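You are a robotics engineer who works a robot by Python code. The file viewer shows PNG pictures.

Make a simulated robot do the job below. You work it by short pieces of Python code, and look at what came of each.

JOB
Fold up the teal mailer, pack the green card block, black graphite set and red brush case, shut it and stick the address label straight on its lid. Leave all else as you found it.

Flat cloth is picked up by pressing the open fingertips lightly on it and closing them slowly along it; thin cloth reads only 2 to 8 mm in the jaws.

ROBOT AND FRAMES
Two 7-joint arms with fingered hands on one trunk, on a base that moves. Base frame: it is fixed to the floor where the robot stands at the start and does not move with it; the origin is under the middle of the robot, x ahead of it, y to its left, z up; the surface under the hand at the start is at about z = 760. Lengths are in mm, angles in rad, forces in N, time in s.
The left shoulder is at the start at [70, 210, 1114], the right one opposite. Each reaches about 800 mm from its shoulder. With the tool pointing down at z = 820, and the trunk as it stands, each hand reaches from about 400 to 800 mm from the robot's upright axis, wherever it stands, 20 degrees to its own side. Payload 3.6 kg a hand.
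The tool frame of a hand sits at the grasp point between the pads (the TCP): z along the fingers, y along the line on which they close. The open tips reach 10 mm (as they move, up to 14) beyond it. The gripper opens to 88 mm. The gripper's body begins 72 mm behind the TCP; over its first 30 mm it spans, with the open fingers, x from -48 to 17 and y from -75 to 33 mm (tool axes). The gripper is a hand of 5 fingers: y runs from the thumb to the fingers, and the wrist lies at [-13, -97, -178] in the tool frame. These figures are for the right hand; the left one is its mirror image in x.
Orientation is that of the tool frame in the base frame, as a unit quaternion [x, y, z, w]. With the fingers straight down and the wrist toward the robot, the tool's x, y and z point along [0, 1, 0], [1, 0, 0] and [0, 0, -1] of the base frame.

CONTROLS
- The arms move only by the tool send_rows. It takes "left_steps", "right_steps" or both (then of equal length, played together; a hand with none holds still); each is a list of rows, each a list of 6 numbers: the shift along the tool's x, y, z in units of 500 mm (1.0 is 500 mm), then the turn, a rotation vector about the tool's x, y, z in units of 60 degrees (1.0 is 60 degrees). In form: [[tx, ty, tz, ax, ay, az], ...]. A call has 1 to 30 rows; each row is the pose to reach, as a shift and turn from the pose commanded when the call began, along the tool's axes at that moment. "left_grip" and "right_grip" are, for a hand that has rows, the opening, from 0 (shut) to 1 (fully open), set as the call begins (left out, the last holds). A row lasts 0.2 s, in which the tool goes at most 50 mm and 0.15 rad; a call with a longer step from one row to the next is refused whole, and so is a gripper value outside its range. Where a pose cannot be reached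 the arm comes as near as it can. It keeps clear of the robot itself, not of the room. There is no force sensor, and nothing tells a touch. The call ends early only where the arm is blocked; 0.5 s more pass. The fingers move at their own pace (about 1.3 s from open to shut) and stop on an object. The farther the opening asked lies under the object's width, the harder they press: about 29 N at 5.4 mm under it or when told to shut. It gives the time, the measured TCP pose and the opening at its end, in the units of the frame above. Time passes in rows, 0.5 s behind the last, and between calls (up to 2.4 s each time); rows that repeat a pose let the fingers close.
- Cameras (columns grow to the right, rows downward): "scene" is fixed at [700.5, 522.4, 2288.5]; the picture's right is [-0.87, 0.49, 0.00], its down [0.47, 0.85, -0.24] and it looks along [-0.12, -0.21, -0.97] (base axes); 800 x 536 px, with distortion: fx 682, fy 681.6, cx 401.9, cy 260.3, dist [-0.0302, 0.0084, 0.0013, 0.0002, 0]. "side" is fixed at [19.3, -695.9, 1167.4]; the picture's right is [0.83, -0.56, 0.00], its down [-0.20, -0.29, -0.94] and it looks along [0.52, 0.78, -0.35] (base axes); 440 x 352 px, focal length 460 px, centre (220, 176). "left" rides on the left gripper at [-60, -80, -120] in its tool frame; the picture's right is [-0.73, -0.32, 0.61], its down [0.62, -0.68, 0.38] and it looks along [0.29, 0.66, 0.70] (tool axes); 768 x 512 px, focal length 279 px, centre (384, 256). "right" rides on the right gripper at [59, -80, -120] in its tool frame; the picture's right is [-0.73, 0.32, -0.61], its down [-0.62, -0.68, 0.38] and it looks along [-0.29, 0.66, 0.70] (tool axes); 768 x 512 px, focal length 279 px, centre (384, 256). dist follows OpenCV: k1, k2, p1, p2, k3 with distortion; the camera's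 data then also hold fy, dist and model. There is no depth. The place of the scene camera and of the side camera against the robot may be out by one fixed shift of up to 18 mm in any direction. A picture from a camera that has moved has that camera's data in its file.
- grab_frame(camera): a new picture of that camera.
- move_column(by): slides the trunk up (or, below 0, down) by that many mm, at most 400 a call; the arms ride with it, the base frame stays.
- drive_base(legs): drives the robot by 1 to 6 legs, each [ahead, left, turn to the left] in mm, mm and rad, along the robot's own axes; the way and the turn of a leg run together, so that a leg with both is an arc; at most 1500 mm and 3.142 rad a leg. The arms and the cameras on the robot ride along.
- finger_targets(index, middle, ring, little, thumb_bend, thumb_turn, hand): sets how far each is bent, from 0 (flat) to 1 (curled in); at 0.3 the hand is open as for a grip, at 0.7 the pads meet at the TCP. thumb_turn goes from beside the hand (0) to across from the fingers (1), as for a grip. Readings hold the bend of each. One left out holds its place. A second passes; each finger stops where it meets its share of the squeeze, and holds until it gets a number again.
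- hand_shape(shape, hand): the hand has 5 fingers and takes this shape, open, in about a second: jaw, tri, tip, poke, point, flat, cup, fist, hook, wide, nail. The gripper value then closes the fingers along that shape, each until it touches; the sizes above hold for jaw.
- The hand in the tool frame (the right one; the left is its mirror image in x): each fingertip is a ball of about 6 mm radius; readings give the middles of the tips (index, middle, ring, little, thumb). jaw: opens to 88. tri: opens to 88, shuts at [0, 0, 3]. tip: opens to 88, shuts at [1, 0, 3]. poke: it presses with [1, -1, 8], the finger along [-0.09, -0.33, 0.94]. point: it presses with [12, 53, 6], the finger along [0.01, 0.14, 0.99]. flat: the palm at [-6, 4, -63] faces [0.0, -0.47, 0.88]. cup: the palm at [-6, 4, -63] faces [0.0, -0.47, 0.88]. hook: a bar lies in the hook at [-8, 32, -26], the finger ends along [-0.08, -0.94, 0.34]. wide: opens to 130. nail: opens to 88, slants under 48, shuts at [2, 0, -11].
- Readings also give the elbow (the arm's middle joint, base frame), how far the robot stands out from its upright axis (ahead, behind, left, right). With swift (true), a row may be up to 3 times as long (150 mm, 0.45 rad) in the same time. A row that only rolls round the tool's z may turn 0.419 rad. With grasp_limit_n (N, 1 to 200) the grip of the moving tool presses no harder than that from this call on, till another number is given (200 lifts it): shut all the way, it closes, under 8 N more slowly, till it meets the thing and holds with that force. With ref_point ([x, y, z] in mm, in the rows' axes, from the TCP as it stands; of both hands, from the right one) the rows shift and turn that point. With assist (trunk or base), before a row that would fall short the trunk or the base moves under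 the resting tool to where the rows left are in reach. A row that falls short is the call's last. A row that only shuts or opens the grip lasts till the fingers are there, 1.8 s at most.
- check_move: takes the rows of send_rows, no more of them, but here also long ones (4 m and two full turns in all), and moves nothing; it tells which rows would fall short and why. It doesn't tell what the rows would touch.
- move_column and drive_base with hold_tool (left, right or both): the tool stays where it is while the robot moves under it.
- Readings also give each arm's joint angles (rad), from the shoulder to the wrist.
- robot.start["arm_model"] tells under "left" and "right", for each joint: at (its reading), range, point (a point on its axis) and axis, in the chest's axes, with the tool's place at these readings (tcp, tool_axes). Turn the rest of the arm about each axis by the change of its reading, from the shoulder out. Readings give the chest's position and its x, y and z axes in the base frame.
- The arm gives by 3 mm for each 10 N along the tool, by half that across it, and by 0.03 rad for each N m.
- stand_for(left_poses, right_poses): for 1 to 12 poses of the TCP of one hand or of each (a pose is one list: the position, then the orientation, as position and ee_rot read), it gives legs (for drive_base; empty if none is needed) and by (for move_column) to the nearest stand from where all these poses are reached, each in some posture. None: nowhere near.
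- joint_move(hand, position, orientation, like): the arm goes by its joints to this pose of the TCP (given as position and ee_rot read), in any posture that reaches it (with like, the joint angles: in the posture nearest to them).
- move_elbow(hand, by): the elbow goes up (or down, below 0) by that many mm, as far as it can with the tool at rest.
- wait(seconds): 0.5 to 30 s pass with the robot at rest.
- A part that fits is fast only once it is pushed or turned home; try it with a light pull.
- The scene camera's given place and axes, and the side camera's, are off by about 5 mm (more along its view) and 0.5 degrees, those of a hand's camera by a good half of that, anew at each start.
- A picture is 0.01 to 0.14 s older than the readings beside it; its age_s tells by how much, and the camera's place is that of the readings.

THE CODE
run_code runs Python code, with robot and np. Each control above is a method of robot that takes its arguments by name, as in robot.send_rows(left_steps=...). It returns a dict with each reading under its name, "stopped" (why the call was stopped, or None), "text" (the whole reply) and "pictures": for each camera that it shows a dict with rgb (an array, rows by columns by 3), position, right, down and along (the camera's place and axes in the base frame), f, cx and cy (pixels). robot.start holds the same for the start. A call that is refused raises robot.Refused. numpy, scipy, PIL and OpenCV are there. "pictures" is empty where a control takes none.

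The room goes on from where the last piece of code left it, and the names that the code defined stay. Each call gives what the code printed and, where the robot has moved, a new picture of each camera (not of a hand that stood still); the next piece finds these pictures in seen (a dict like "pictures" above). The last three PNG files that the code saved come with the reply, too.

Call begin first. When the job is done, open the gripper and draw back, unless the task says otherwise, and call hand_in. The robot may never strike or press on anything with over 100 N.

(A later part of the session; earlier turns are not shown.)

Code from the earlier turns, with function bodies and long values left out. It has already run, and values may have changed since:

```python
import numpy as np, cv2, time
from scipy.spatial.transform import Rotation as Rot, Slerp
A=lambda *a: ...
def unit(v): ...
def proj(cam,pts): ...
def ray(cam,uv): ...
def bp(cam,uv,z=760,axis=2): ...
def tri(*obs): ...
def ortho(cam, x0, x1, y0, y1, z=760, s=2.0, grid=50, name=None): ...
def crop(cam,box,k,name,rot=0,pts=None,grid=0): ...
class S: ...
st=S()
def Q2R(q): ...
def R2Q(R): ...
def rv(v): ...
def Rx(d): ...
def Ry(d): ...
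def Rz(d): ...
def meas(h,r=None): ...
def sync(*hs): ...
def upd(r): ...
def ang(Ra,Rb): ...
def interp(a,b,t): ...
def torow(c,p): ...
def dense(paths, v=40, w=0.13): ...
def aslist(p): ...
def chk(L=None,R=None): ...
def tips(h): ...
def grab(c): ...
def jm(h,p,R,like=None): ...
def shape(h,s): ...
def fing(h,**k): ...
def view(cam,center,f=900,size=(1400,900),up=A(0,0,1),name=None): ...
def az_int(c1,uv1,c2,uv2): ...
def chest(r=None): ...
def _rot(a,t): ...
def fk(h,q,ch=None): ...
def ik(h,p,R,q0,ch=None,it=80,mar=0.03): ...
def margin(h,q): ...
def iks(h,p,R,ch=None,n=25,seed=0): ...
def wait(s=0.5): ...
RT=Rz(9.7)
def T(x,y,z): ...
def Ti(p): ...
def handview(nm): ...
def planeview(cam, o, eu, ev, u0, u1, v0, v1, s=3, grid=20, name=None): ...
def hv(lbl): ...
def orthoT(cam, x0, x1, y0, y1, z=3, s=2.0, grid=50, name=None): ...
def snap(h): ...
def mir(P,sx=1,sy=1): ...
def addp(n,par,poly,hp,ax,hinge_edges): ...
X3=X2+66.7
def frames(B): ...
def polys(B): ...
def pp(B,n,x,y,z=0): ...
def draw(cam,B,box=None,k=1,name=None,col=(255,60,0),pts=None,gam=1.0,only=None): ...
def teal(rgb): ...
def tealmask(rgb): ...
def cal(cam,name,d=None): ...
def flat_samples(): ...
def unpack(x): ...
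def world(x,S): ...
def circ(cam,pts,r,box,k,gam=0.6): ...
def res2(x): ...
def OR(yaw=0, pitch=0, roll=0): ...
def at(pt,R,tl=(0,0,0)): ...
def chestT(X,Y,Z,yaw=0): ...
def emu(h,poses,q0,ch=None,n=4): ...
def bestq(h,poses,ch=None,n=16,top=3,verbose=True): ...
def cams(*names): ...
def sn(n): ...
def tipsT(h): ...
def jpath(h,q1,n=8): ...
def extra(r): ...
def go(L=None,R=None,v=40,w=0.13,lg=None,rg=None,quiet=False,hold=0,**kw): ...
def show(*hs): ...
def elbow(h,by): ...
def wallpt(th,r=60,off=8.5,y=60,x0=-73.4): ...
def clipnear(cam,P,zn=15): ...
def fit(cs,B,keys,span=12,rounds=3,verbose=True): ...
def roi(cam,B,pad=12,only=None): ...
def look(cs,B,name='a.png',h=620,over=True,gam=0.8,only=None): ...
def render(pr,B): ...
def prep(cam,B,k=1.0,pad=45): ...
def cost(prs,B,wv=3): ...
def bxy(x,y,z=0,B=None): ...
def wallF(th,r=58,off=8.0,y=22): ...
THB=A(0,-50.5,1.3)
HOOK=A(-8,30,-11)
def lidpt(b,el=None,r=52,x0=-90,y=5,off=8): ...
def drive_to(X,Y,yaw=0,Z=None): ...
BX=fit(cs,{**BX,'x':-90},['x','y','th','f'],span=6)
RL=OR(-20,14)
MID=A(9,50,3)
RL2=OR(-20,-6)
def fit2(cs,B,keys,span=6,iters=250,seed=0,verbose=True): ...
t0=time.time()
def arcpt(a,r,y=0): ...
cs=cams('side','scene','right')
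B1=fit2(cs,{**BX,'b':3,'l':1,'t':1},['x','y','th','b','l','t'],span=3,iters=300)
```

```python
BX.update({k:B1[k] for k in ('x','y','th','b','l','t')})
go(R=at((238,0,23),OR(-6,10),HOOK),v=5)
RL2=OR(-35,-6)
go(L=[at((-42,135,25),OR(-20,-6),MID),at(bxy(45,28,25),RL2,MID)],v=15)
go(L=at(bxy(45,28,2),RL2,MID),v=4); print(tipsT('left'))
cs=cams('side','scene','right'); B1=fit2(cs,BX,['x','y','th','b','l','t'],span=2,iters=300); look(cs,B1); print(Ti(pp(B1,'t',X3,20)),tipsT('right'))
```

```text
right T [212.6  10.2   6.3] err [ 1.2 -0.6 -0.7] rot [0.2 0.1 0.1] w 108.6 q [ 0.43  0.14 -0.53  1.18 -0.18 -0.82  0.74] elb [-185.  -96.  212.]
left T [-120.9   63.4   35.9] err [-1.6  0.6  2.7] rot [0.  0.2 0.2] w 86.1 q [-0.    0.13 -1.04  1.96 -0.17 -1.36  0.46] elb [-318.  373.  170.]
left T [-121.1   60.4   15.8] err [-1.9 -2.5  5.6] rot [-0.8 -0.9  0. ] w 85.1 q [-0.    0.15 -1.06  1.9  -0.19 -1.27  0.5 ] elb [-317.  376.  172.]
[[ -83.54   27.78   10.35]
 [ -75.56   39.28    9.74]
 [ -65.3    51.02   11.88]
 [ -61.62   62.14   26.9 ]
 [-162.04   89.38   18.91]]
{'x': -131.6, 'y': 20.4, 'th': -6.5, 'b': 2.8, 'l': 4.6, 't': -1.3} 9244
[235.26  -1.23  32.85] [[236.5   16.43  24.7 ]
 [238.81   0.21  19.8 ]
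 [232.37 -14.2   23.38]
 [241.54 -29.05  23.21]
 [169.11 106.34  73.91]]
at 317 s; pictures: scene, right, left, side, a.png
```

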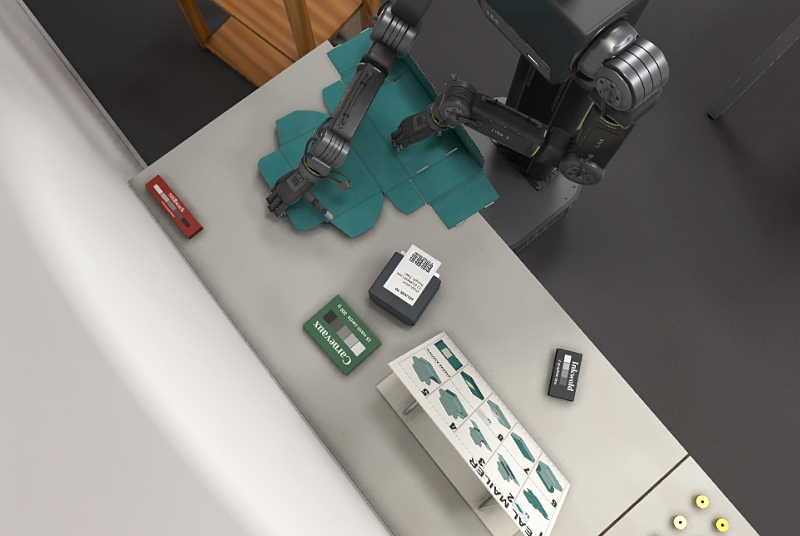

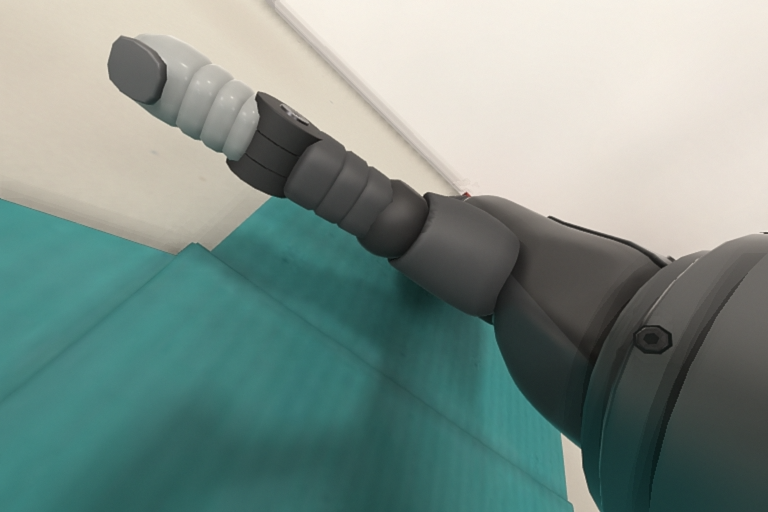

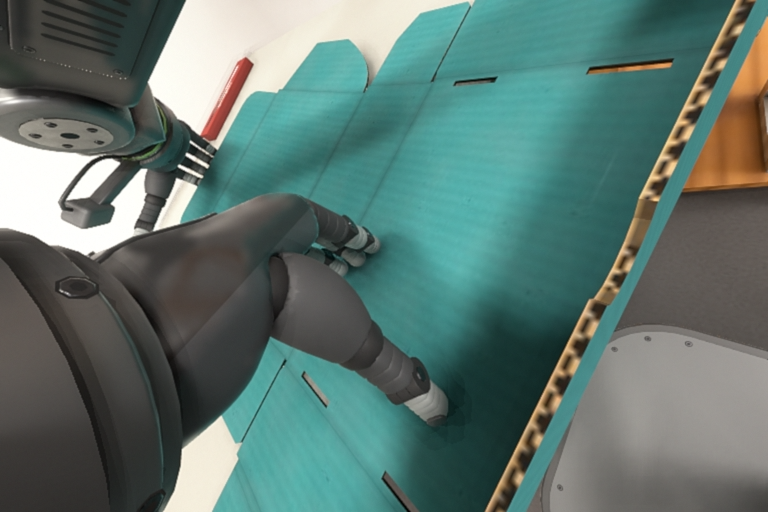

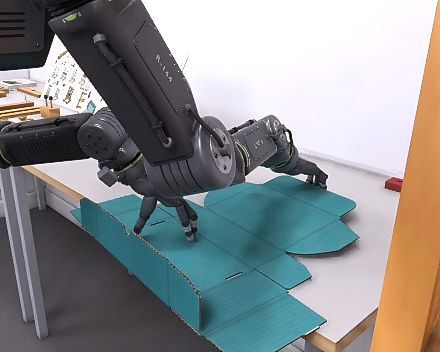

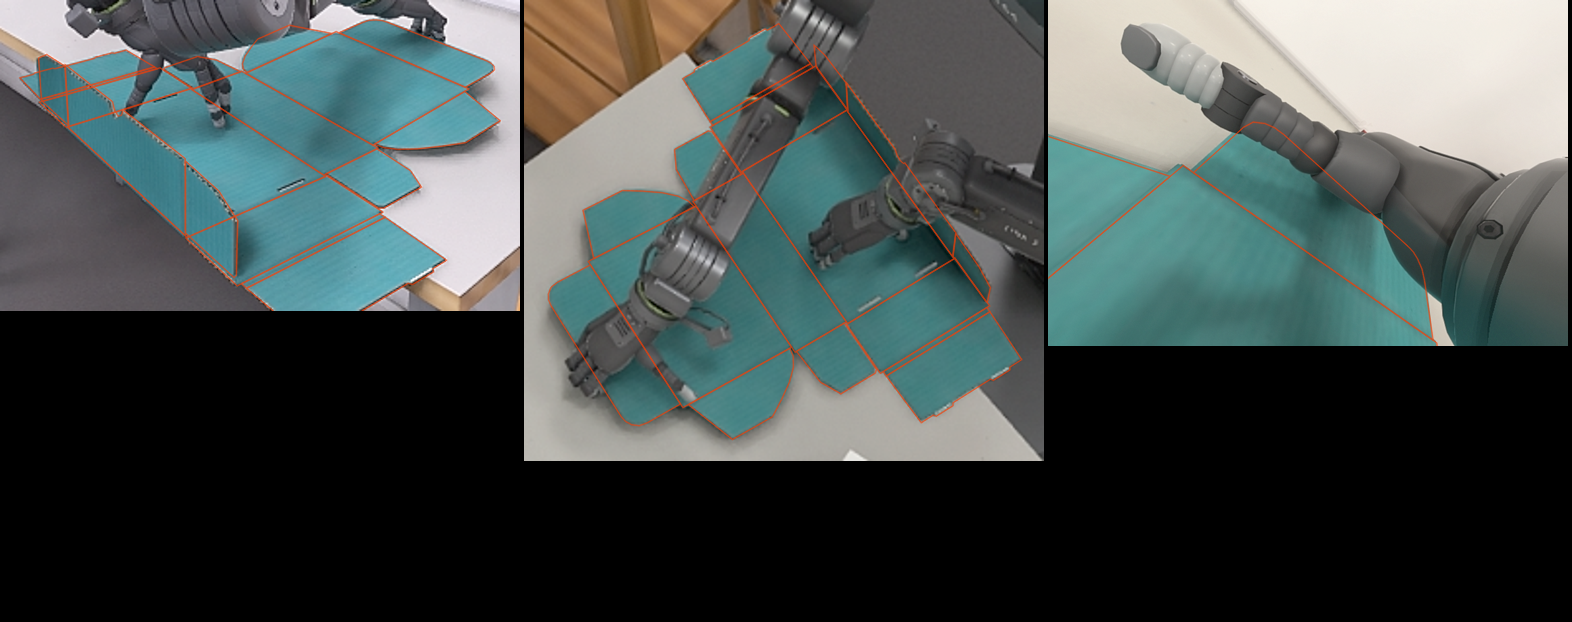

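```python
BX.update({k:B1[k] for k in ('x','y','th','b','l','t')})
def hookpose(b,ov=14,l=None,t=None,y=20,pitch=None,B=None):
    B=B or BX; e=min(b,38)/38
    l=4+16*e if l is None else l; t=8*e if t is None else t
    p=Ti(pp({**B,'b':b,'l':l,'t':t},'t',X3-ov,y,-9.5))
    return at(p,OR(B['th'],10 if pitch is None else pitch),HOOK)
path=[hookpose(b,ov) for b,ov in ((6,2),(10,5),(15,8),(20,11),(25,13),(30,14),(35,14),(40,14),(45,14))]
print([np.round(Ti(p[0]+p[1]@HOOK)) for p in path])
go(R=path,v=10); wait()
cs=cams('side','scene','left'); B1=fit2(cs,{**BX,'b':45,'l':20,'t':8},['x','y','th','b','l','t'],span=4,iters=400); look(cs,B1); print(Ti(pp(B1,'t',X3,20)),tipsT('right')[:4])
```

```text
[array([231.,  -1.,  49.]), array([223.,   0.,  75.]), array([210.,   2., 106.]), array([193.,   4., 134.]), array([174.,   6., 161.]), array([153.,   8., 185.]), array([130.,  11., 208.]), array([107.,  13., 226.]), array([ 87.,  16., 239.])]
right T [ 61.8  27.3 223.7] err [1.3 0.6 0.8] rot [-0.1  0.   0.2] w 108.4 q [ 1.73  0.67 -2.11  2.29  0.54 -1.41  1.98] elb [ -77. -235.  504.]
{'x': -131.4, 'y': 20.4, 'th': -6.5, 'b': 37.0, 'l': 32.6, 't': -0.2} 8485
[ 81.72  16.17 250.76] [[ 87.06  31.7  242.28]
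 [ 89.32  15.46 237.42]
 [ 81.2    0.05 240.98]
 [ 88.31 -12.69 241.46]]
at 325 s; pictures: scene, right, side, a.png
```

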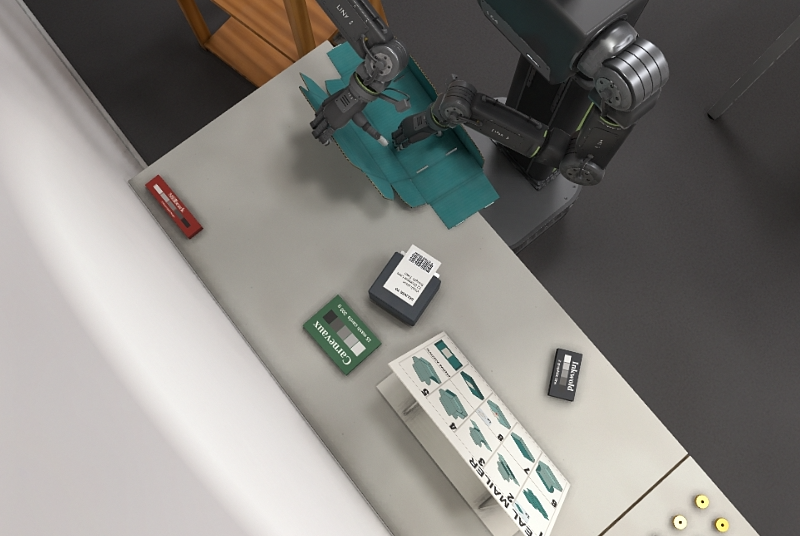

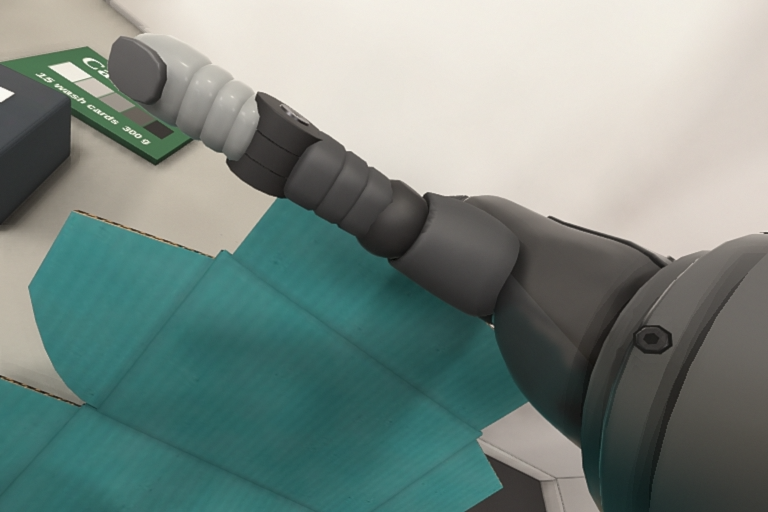

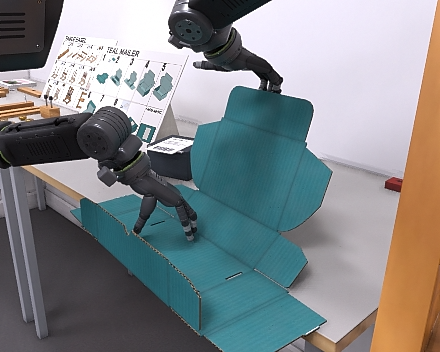

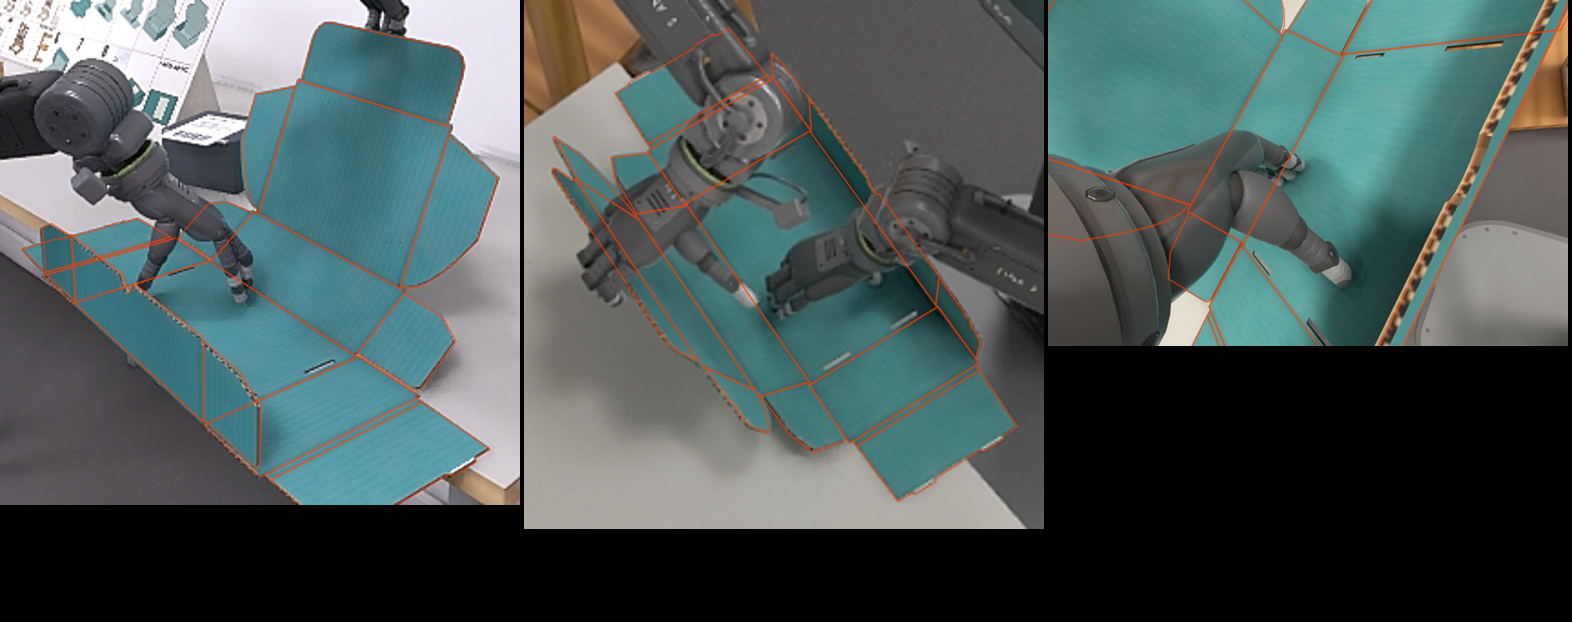

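```python
BX.update({k:B1[k] for k in ('x','y','th','b','l','t')})
RACK=np.array([(-62,-318),(-118,-318),(-330,-402),(-330,-800),(130,-1000)],np.float32)
def rackd(p):
    t=Ti(p); return -cv2.pointPolygonTest(RACK.reshape(-1,1,2),(float(t[0]),float(t[1])),True)
def clear(h,q,ch=None):
    p,R,Ps,_=fk(h,q,ch); d=[]
    for a,b,ra,rb in ((Ps[1],Ps[3],55,62),(Ps[3],Ps[5],58,45),(Ps[5],p,50,40)):
        for t in np.linspace(0,1,5): d.append(rackd(a+(b-a)*t)-(ra+(rb-ra)*t))
    return min(d)
o=emu('right',path,[0.43,0.14,-0.53,1.18,-0.18,-0.82,0.74]); print(o[-1][4],o[-1][3],clear('right',o[-1][4]),clear('right',st.last['right_joint angles']))
def plan(h,poses,q0=None,ch=None,verbose=True):
    o=emu(h,aslist(poses),st.last[h+'_joint angles'] if q0 is None else q0,ch)
    e=max(a[0] for a in o); an=max(a[1] for a in o); mg=np.min([margin(h,a[4]) for a in o],0); cl=min(clear(h,a[4],ch) for a in o) if h=='right' else 999
    if verbose: print(h,'err %.1f/%.1f'%(e,an),'margins',mg,'rack %.0f'%cl,'end q',o[-1][4],'elb',np.round(o[-1][3]))
    return o,e,mg,cl
def hp2(b,pitch,l=34,t=3,ov=16): return hookpose(b,ov,l=l,t=t,pitch=pitch)
for c in [(-490,185,480),(-490,185,560),(-520,185,560),(-500,185,600)]:
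    print(c); ch=chestT(*c)
    pth=[st.cmd['right']]+[hp2(b,10+(b-37)*0.5) for b in range(40,76,5)]
    for r in bestq('right',pth,ch,top=2,n=12)[:2]: plan('right',pth,r[3],ch)
    plan('left',[st.cmd['left']],None,ch)
```

```text
[-0.02 -0.4  -0.18  2.28 -0.48 -1.41 -0.05] [-310.09   58.77  196.87] 260.9324077505437 19.621734619140625
(-490, 185, 480)
right score -6.28 e 48.6 a 7.1 [ 1.07  0.79 -1.29  1.99 -2.71  1.38 -1.83] elbow [-215. -241.  374.] [-166.  106.  651.]
right score -6.28 e 48.6 a 7.1 [ 1.66  0.76 -2.02  1.99 -2.56  1.16 -1.43] elbow [-204. -232.  488.] [-166.  106.  651.]
right err 48.6/7.1 margins [0.65 0.01 0.   0.   0.1  0.   1.17] rack 43 end q [ 2.32 -0.4  -2.56  2.51 -2.24  1.41  0.01] elb [-204.  106.  651.]
right err 48.6/7.1 margins [0.65 0.01 0.   0.   0.1  0.   1.57] rack 46 end q [ 2.32 -0.4  -2.56  2.51 -2.24  1.41  0.01] elb [-204.  106.  651.]
left err 0.1/0.0 margins [1.26 0.37 1.54 0.77 2.76 0.16 2.55] rack 999 end q [ 0.23 -0.03 -0.99  1.56 -0.04 -1.21  0.41] elb [-338.  361.  186.]
(-490, 185, 560)
right score 0.08 e 0.0 a 0.0 [ 0.19 -0.26  0.03  1.87 -0.29 -1.22 -0.  ] elbow [-572.   52.  265.] [-338.   64.  305.]
right score 0.08 e 0.0 a 0.0 [ 0.29  0.27 -0.41  1.87 -0.06 -1.32  0.58] elbow [-501. -129.  266.] [-311.  -98.  282.]
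right err 0.0/0.0 margins [0.52 0.11 2.34 0.08 2.43 0.19 2.92] rack 296 end q [-0.63 -0.27 -0.22  2.43 -0.44 -0.67  0.08] elb [-572.   60.  305.]
right err 0.0/0.0 margins [0.79 0.68 2.   0.08 2.14 0.08 2.12] rack 214 end q [-0.36  0.39 -0.57  2.43 -0.73 -1.11  0.88] elb [-501. -129.  280.]
left err 0.0/0.0 margins [1.22 0.34 1.52 0.8  2.72 0.24 2.51] rack 999 end q [ 0.23 -0.06 -1.01  1.25 -0.07 -0.93  0.46] elb [-338.  351.  267.]
(-520, 185, 560)
right score 0.13 e 0.0 a 0.0 [ 0.34  0.15 -0.31  1.75 -0.1  -1.27  0.46] elbow [-527.  -86.  257.] [-326.  -64.  282.]
right score 0.02 e 0.0 a 0.0 [ 0.29 -0.32  0.11  1.75 -0.32 -1.17 -0.06] elbow [-569.   67.  273.] [-341.   87.  297.]
right err 0.0/0.0 margins [0.82 0.55 2.11 0.15 2.23 0.13 2.3 ] rack 251 end q [-0.34  0.24 -0.45  2.37 -0.63 -1.02  0.7 ] elb [-527.  -86.  267.]
right err 0.0/0.0 margins [0.63 0.03 2.4  0.15 2.51 0.25 2.91] rack 296 end q [-0.52 -0.35 -0.16  2.37 -0.36 -0.7  -0.05] elb [-569.   84.  297.]
left err 0.0/0.0 margins [1.24 0.31 1.53 0.82 2.74 0.25 2.52] rack 999 end q [ 0.3  -0.09 -0.99  1.15 -0.01 -0.89  0.42] elb [-347.  342.  276.]
(-500, 185, 600)
right score 0.15 e 0.1 a 0.0 [ 0.18 -0.21  0.01  1.74 -0.27 -1.1   0.06] elbow [-576.   37.  301.] [-350.   54.  339.]
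right score 0.12 e 0.0 a 0.0 [ 0.18 -0.24  0.04  1.74 -0.28 -1.09  0.03] elbow [-576.   45.  303.] [-350.   62.  342.]
right err 0.1/0.0 margins [0.55 0.15 2.39 0.23 2.42 0.32 2.85] rack 296 end q [-0.6  -0.25 -0.18  2.29 -0.45 -0.56  0.15] elb [-576.   54.  339.]
right err 0.0/0.0 margins [0.55 0.12 2.4  0.23 2.45 0.33 2.91] rack 296 end q [-0.61 -0.28 -0.16  2.29 -0.41 -0.55  0.1 ] elb [-576.   62.  342.]
left err 0.0/0.0 margins [1.21 0.28 1.52 0.79 2.71 0.25 2.51] rack 999 end q [ 0.27 -0.12 -1.01  1.   -0.07 -0.76  0.48] elb [-336.  333.  314.]
at 325 s; pictures: none, as the robot has not moved
```

```python
def drive_hold(dx,dy,hold='both',dz=0):
    if dx or dy:
        r=upd(robot.drive_base(legs=[[float(dx),float(dy),0]],hold_tool=hold)); print(extra(r))
    if dz:
        r=upd(robot.move_column(by=float(dz),hold_tool=hold)); print(extra(r))
    wait(); print('chest',np.round(Ti(st.last['chest position'])),'rack',round(clear('right',st.last['right_joint angles']))); show()
drive_hold(-40,25)
drive_hold(-70,10)
```

```text
[]
chest [-439.  172.  479.] rack 28
left T [-119.3   60.9   16.4] err [-0.  -1.9  6.2] rot [-1.1 -1.5  0.2] w 85.8 q [ 0.09  0.05 -1.03  1.77 -0.14 -1.25  0.47] elb [-331.  372.  174.]
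right T [ 61.4  27.9 222.4] err [ 0.9  1.2 -0.5] rot [-0.1  0.   0.3] w 108.4 q [ 1.74  0.73 -2.11  2.18  0.55 -1.27  1.87] elb [-133. -230.  507.]
[]
chest [-508.  182.  480.] rack 68
left T [-119.1   61.7   19.4] err [ 0.1 -1.2  9.2] rot [-1.  -1.5  0. ] w 85.8 q [ 0.25 -0.03 -0.96  1.57 -0.03 -1.19  0.4 ] elb [-350.  360.  187.]
right T [ 62.7  27.7 223.4] err [2.2 1.  0.5] rot [-0.1  0.   0.3] w 108.4 q [ 1.73  0.69 -2.08  1.91  0.63 -1.09  1.73] elb [-191. -204.  505.]
at 330 s; pictures: scene, side
```

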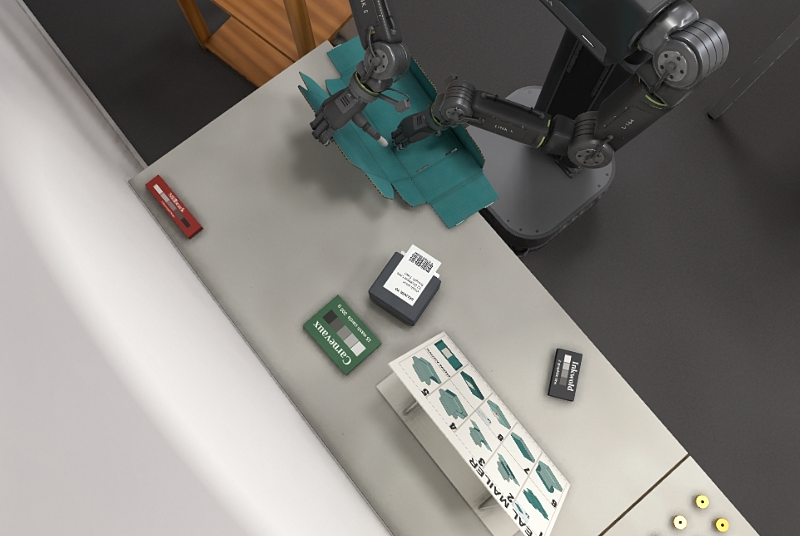

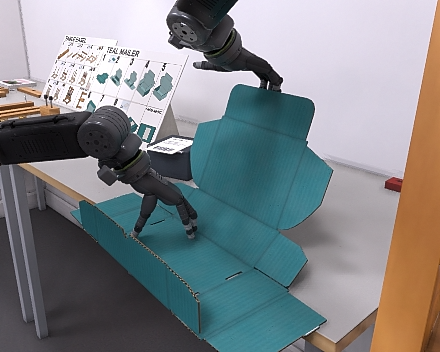

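```python
import re, json
def _ft(h,row):
    t=robot.check_move(**{h+'_steps':[row]})['text']
    m=re.search(h+r' fingertips at the last pose[^:]*: (\[\[.*?\]\])',t); return np.array(json.loads(m.group(1)))
def truecmd(h):
    F0=_ft(h,[0]*6); Fx=_ft(h,[2,0,0,0,0,0]); Fy=_ft(h,[0,2,0,0,0,0])
    ex=(Fx-F0).mean(0)/1000; ey=(Fy-F0).mean(0)/1000
    R=Rot.from_matrix(np.c_[ex,ey,np.cross(ex,ey)]).as_matrix()
    p=(F0-np.array(st.last[h+'_fingertips'])@R.T).mean(0); return p,R
t0=time.time()
for h in ('left','right'):
    p,R=truecmd(h); print(h,Ti(p),'book',Ti(st.cmd[h][0]),'meas',Ti(meas(h)[0]),np.degrees(ang(R,st.cmd[h][1])),np.degrees(ang(R,meas(h)[1])))
print(time.time()-t0, st.last['time_s'])
```

```text
left [-118.91   61.54   18.59] book [-119.21   62.81   10.21] meas [-119.12   61.65   19.4 ] 1.708431816963686 0.2171446706930495
right [ 61.77  29.76 222.8 ] book [ 60.44  26.7  222.94] meas [ 62.67  27.74 223.4 ] 0.28323330161662746 0.0685710286243156
5.772030591964722 330.5
at 330 s; pictures: scene, side
```

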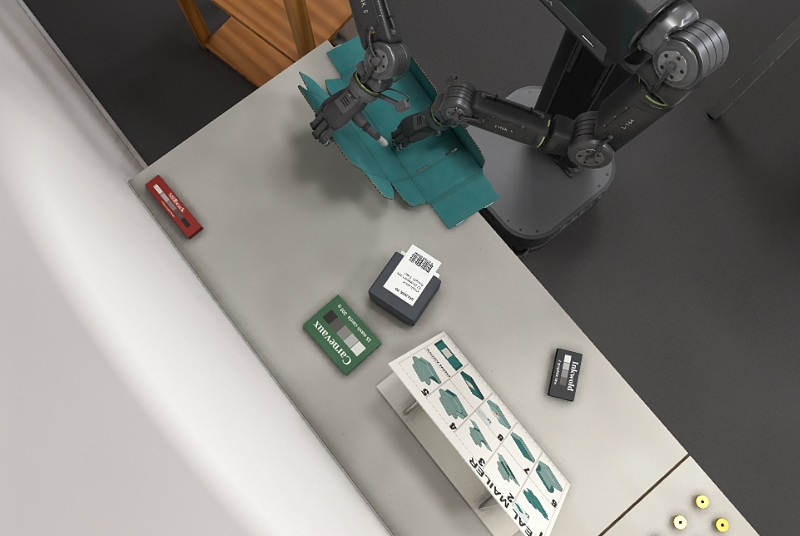

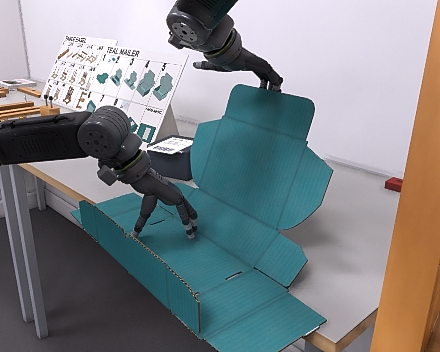

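```python
for h in ('left','right'): st.cmd[h]=truecmd(h)
p,R=st.cmd['left']
go(L=(p-A(0,0,7),R),v=4); wait(); show('left')
p2,R2=truecmd('left'); print(Ti(p2),np.degrees(ang(R2,R)),np.degrees(ang(R2,meas('left')[1])))
```

```text
left T [-118.6   61.7   16. ] err [0.3 0.1 4.4] rot [-0.1 -0.4 -0.1] w 85.7 q [ 0.24 -0.02 -0.96  1.56 -0.03 -1.18  0.4 ] elb [-351.  362.  184.]
left T [-118.1   61.2   14.3] err [ 0.8 -0.4  2.7] rot [-0.2 -0.6 -0. ] w 85.4 q [ 0.24 -0.02 -0.96  1.56 -0.04 -1.17  0.4 ] elb [-351.  359.  188.]
[-118.85   61.55   11.64] 0.0 0.651539505295648
at 332 s; pictures: scene, left, side
```

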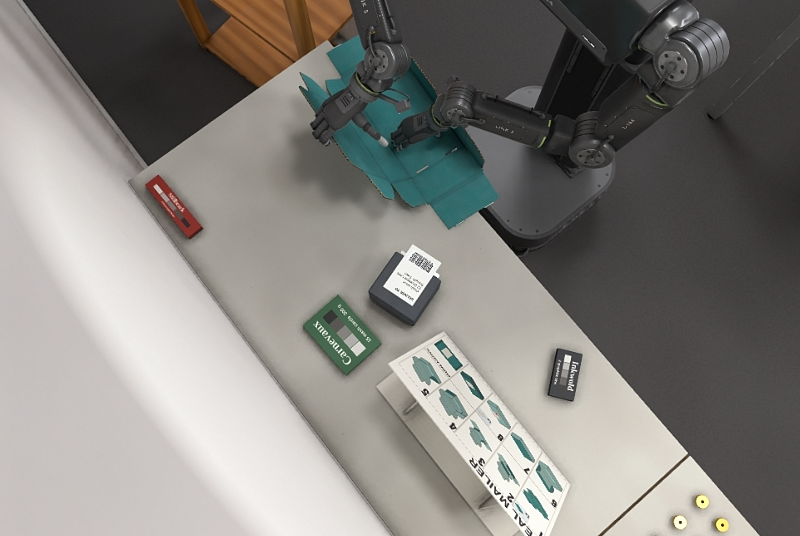

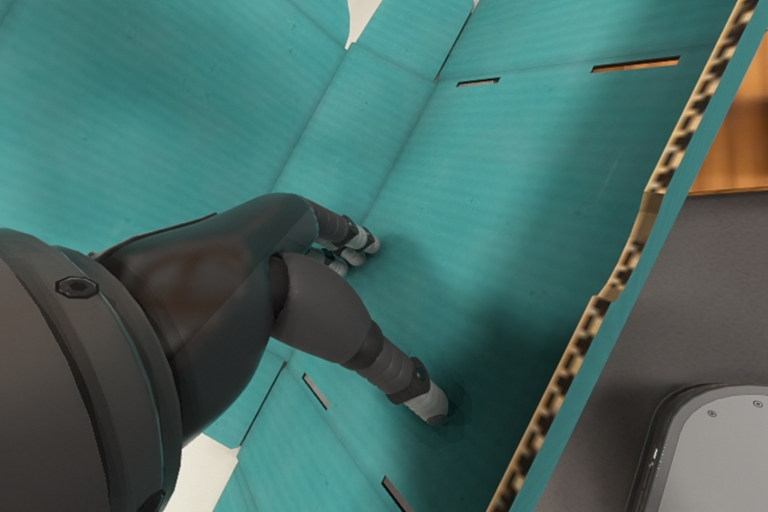

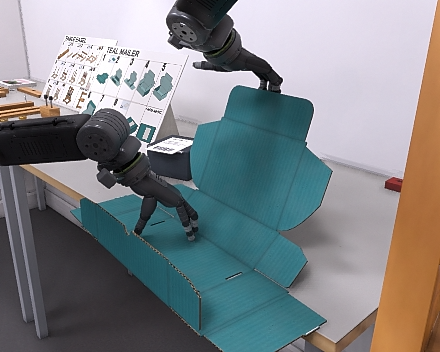

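```python
def sync(*hs):
    for h in hs or ('left','right'): st.cmd[h]=truecmd(h)
def elbow(h,by):
    r=upd(robot.move_elbow(hand=h,by=by)); ex=extra(r); sync(h)
    if ex: print(ex)
    show(h)
Lhold=(st.cmd['left'][0]-A(0,0,1),st.cmd['left'][1]); Rh=st.cmd['right']
drive_hold(0,0,dz=110); sync()
go(L=Lhold,R=Rh,v=4)
elbow('right',-200); print('rack',clear('right',st.last['right_joint angles']))
```

```text
[]
chest [-509.  182.  586.] rack 85
left T [-118.    62.    14.7] err [0.9 0.4 3.1] rot [-0.5 -0.9  0.1] w 85.6 q [ 0.25 -0.09 -0.97  1.11 -0.1  -0.78  0.46] elb [-350.  342.  298.]
right T [ 61.9  29.3 221.6] err [ 0.2 -0.5 -1.2] rot [-0.   0.1 -0. ] w 108.4 q [ 1.48  0.6  -2.13  1.73  0.38 -1.01  1.88] elb [-179. -180.  546.]
left T [-117.9   61.4   14.8] err [ 1.  -0.1  4.2] rot [-0.5 -1.  -0. ] w 85.8 q [ 0.26 -0.09 -0.99  1.1  -0.1  -0.77  0.49] elb [-350.  339.  302.]
right T [ 61.7  28.4 222.5] err [-0.1 -1.3 -0.3] rot [-0.   0.1 -0. ] w 108.4 q [ 1.48  0.59 -2.13  1.72  0.38 -1.    1.89] elb [-178. -184.  550.]
right T [ 61.4  29.1 222.2] err [-0.4 -0.6 -0.7] rot [-0.   0.1 -0. ] w 108.4 q [ 0.48  0.47 -0.73  1.72  0.05 -1.22  0.89] elb [-296. -149.  350.]
rack 159.15800692566384
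at 337 s; pictures: scene, side
```

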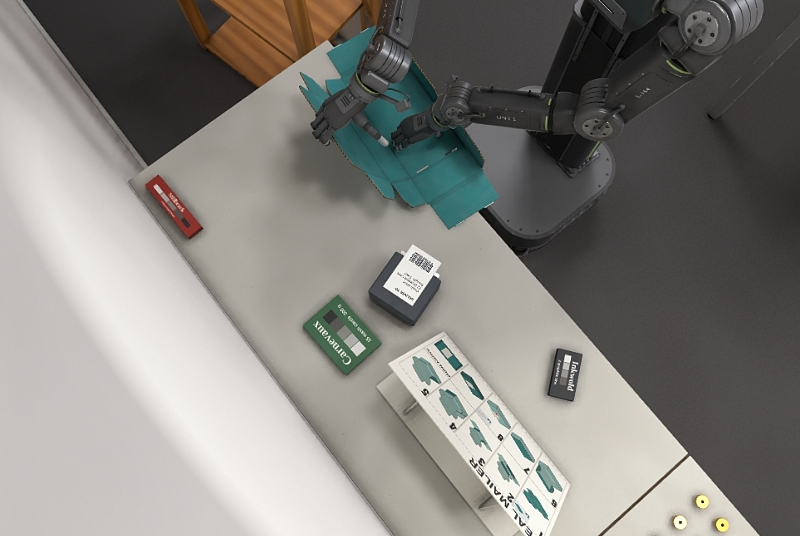

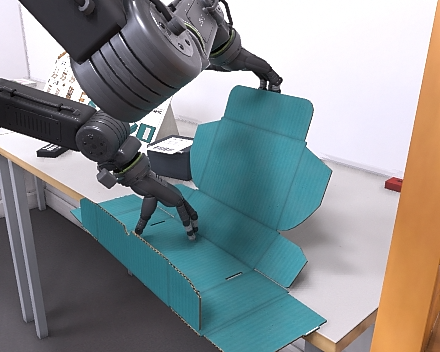

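```python
go(R=[hp2(b,10+(b-37)*0.6,ov=20) for b in range(40,56,5)],v=10); wait()
cs=cams('side','scene','left'); B1=fit2(cs,{**BX,'b':55,'l':34,'t':3},['x','y','th','b','l','t'],span=3,iters=300)
print(Ti(pp(B1,'t',X3,20)),tipsT('right')[:4]); look(cs,B1)
```

```text
right T [-23.6  35.5 239.5] err [-0.5 -0.7 -0.3] rot [ 0.  -0.1  0.3] w 108.4 q [ 0.2   0.57 -0.75  2.09 -0.29 -1.25  1.05] elb [-369. -178.  328.]
{'x': -131.8, 'y': 20.5, 'th': -6.5, 'b': 55.0, 'l': 34.7, 't': 3.2} 7316
[-13.17  27.09 280.35] [[ -2.1   40.06 262.31]
 [  0.96  23.72 258.28]
 [ -7.74   8.39 260.57]
 [  0.58  -3.3  262.17]]
at 341 s; pictures: scene, right, side, a.png
```

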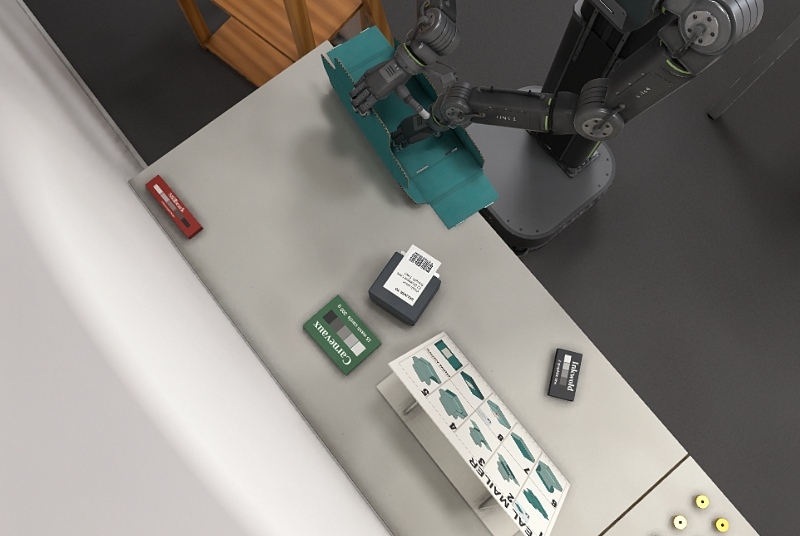

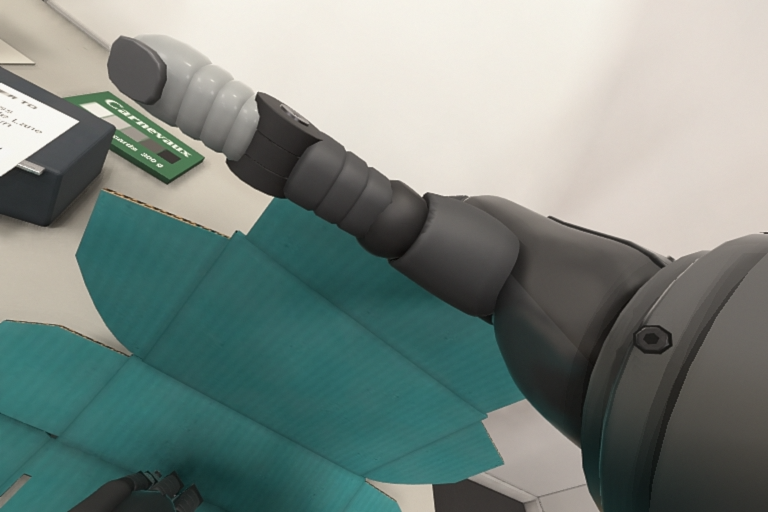

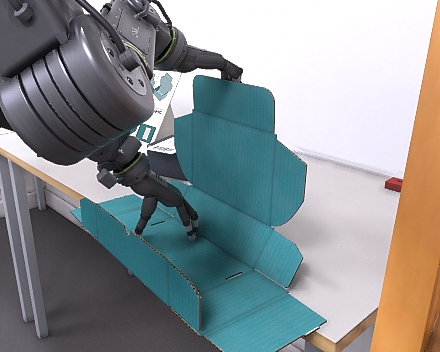

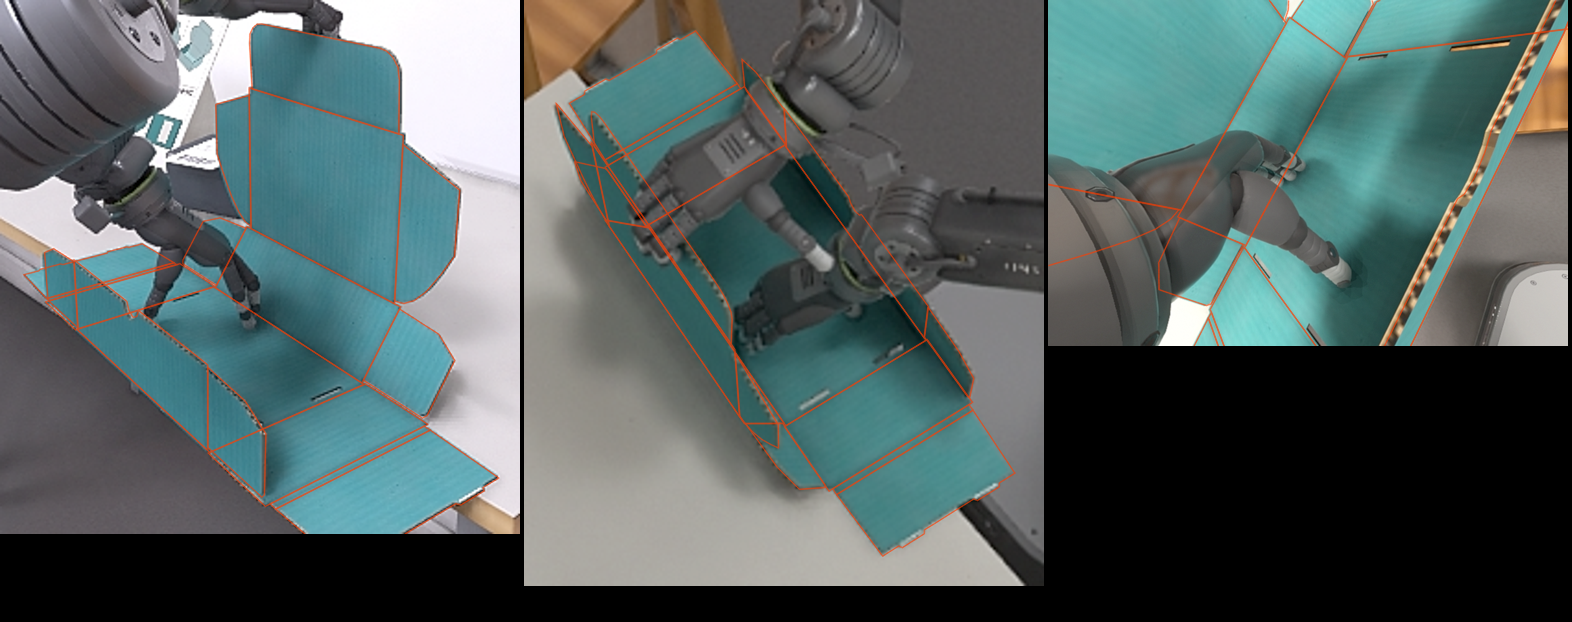

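```python
go(R=[hp2(b,10+(b-37)*0.7,ov=20) for b in (60,65,70)],v=10); wait(1)
c1=cams('side','scene'); B1=fit2(c1,{**BX,'b':70,'l':35,'t':3},['b','l','t'],span=3,iters=150)
back=[hookpose(70-40*s,18,l=35-33*s,t=3-3*s,pitch=33-18*s) for s in np.linspace(0.1,1,10)]
go(R=back,v=14); wait(1)
cs=cams('side','scene','left'); B1=fit2(cs,{**BX,'b':33,'l':5,'t':0},['x','y','th','b','l','t'],span=3,iters=300)
print(Ti(pp(B1,'t',X3,20)),tipsT('right')[:4]); look(cs,B1)
```

```text
right T [-86.3  43.2 239.8] err [-0.  -0.3 -0.1] rot [0.  0.  0.1] w 108.4 q [-0.03  0.62 -0.84  2.22 -0.76 -1.19  1.27] elb [-433. -191.  327.]
{'b': 69.9, 'l': 34.9, 't': 2.0} 4603
right T [161.8  13.6 120.3] err [ 2.5 -1.7  1.7] rot [-0.2  0.1  0.3] w 108.4 q [ 0.67  0.23 -0.79  0.89 -0.12 -0.62  0.98] elb [-241.  -78.  362.]
{'x': -131.5, 'y': 21.1, 'th': -6.5, 'b': 19.4, 'l': 16.5, 't': 18.2} 11964
[177.17   5.82 169.36] [[185.8   18.43 140.78]
 [188.47   2.13 136.33]
 [180.06 -13.24 139.36]
 [191.54 -25.55 141.68]]
at 352 s; pictures: scene, right, side, a.png
```

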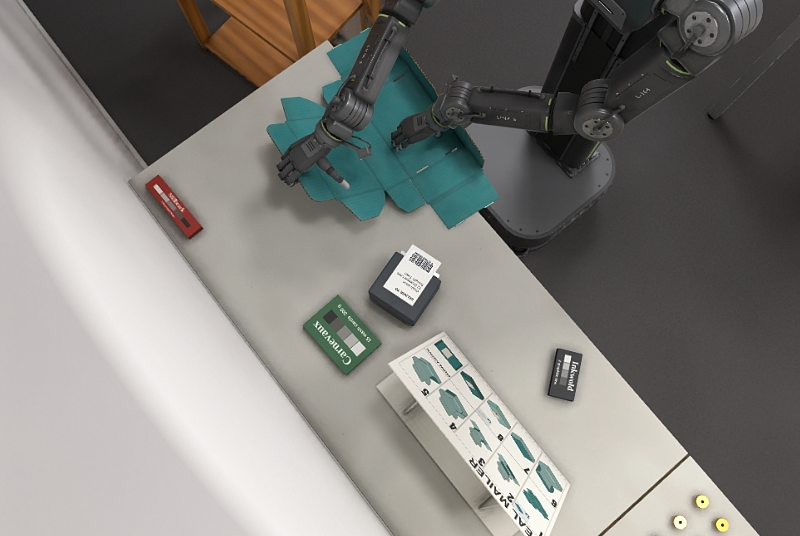

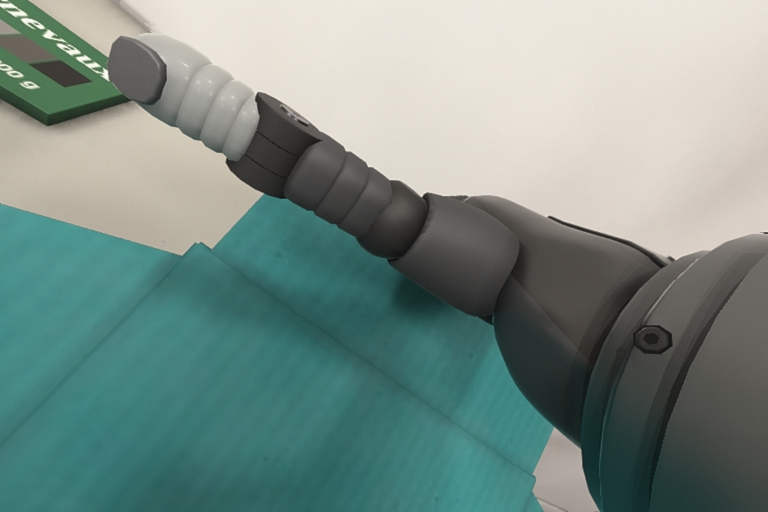

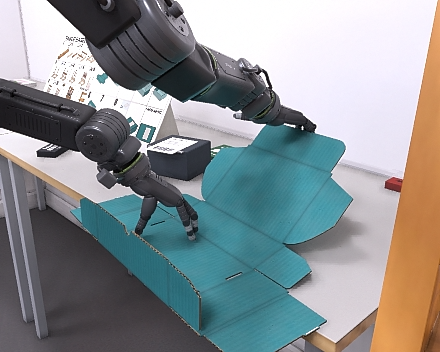

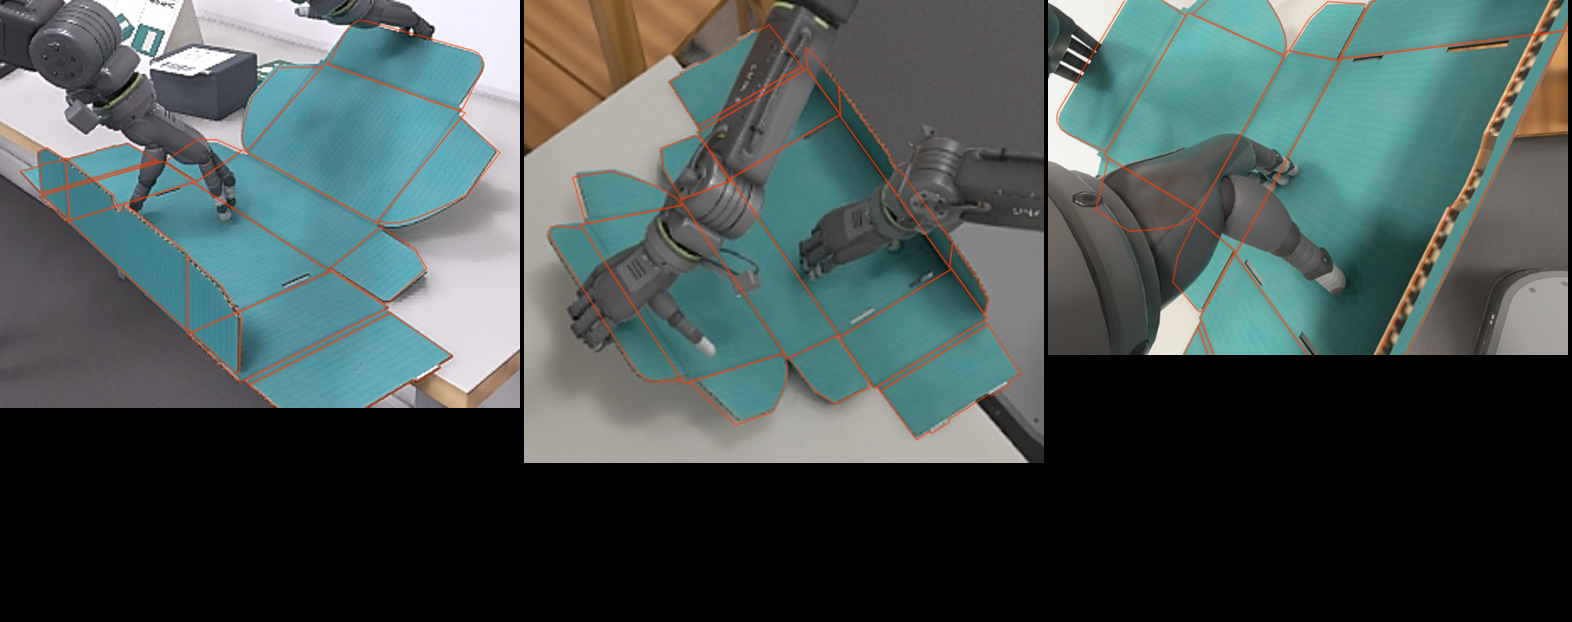

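```python
B1=fit2(cs,{**B1,'t':5,'l':20,'b':18},['b','l','t'],span=3,iters=200)
p,R=st.cmd['right']
go(R=[(p+RT@A(18,-2,-25),R),(p+RT@A(42,-4,-30),R)],v=10); wait(1)
cs=cams('side','scene','left'); B1=fit2(cs,{**B1,'b':15},['b','l','t'],span=4,iters=250)
print(Ti(pp(B1,'t',X3,20)),tipsT('right')[:4]); look(cs,B1)
```

```text
{'b': 13.6, 'l': 29.0, 't': -0.9} 10605
Traceback (most recent call last):
  File "code53", line 4, in <module>
    go(R=[(p+RT@A(18,-2,-25),R),(p+RT@A(42,-4,-30),R)],v=10); wait(1)
    ~~^^^^^^^^^^^^^^^^^^^^^^^^^^^^^^^^^^^^^^^^^^^^^^^^^^^^^^
  File "code25", line 20, in go
    raise RuntimeError('not sent (rows %d..%d of %d): '%(i,j,N)+c.split('fingertips at')[0])
RuntimeError: not sent (rows 0..7 of 7): right hand would fall short: row 6, 7 (row 6: the arm is stretched; short by 9.0 mm and 0.0 rad; the last pose is in reach with the trunk moved by -150.0 mm; with assist the robot looks for a place from which the rows are in reach)
right
at 352 s; pictures: scene, side
```

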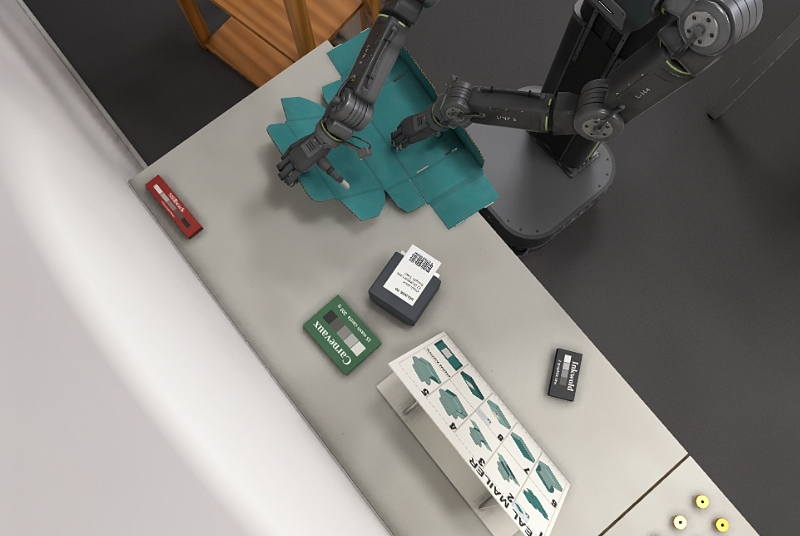

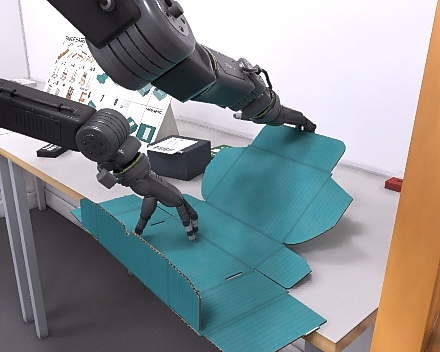

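```python
tp=Ti(st.cmd['right'][0]+st.cmd['right'][1]@HOOK); print(tp)
for d,pt in (((12,-1,-20),22),((24,-2,-42),30),((38,-3,-62),38)):
    go(R=at(tp+A(*d),OR(-6.5,pt),HOOK),v=8,quiet=True); wait(1)
    cs=cams('side','scene','left'); B1=fit2(cs,B1,['b','l','t'],span=4,iters=250)
    print(Ti(pp(B1,'t',X3,20)),tipsT('right')[2])
look(cs,B1)
```

```text
[184.34   4.45 137.02]
{'b': 3.9, 'l': 34.0, 't': 1.7} 10368
[190.13   4.33 142.76] [191.63 -13.05 118.7 ]
Traceback (most recent call last):
  File "code54", line 4, in <module>
    go(R=at(tp+A(*d),OR(-6.5,pt),HOOK),v=8,quiet=True); wait(1)
    ~~^^^^^^^^^^^^^^^^^^^^^^^^^^^^^^^^^^^^^^^^^^^^^^^^
  File "code25", line 20, in go
    raise RuntimeError('not sent (rows %d..%d of %d): '%(i,j,N)+c.split('fingertips at')[0])
RuntimeError: not sent (rows 0..4 of 4): right hand would fall short: row 2, 3, 4 (row 2: the arm is stretched; short by 4.0 mm and 0.017 rad; the last pose is in reach with the trunk moved by -100.0 mm; with assist the robot looks for a place from which the rows are in reach)
right
at 354 s; pictures: scene, right, side
```

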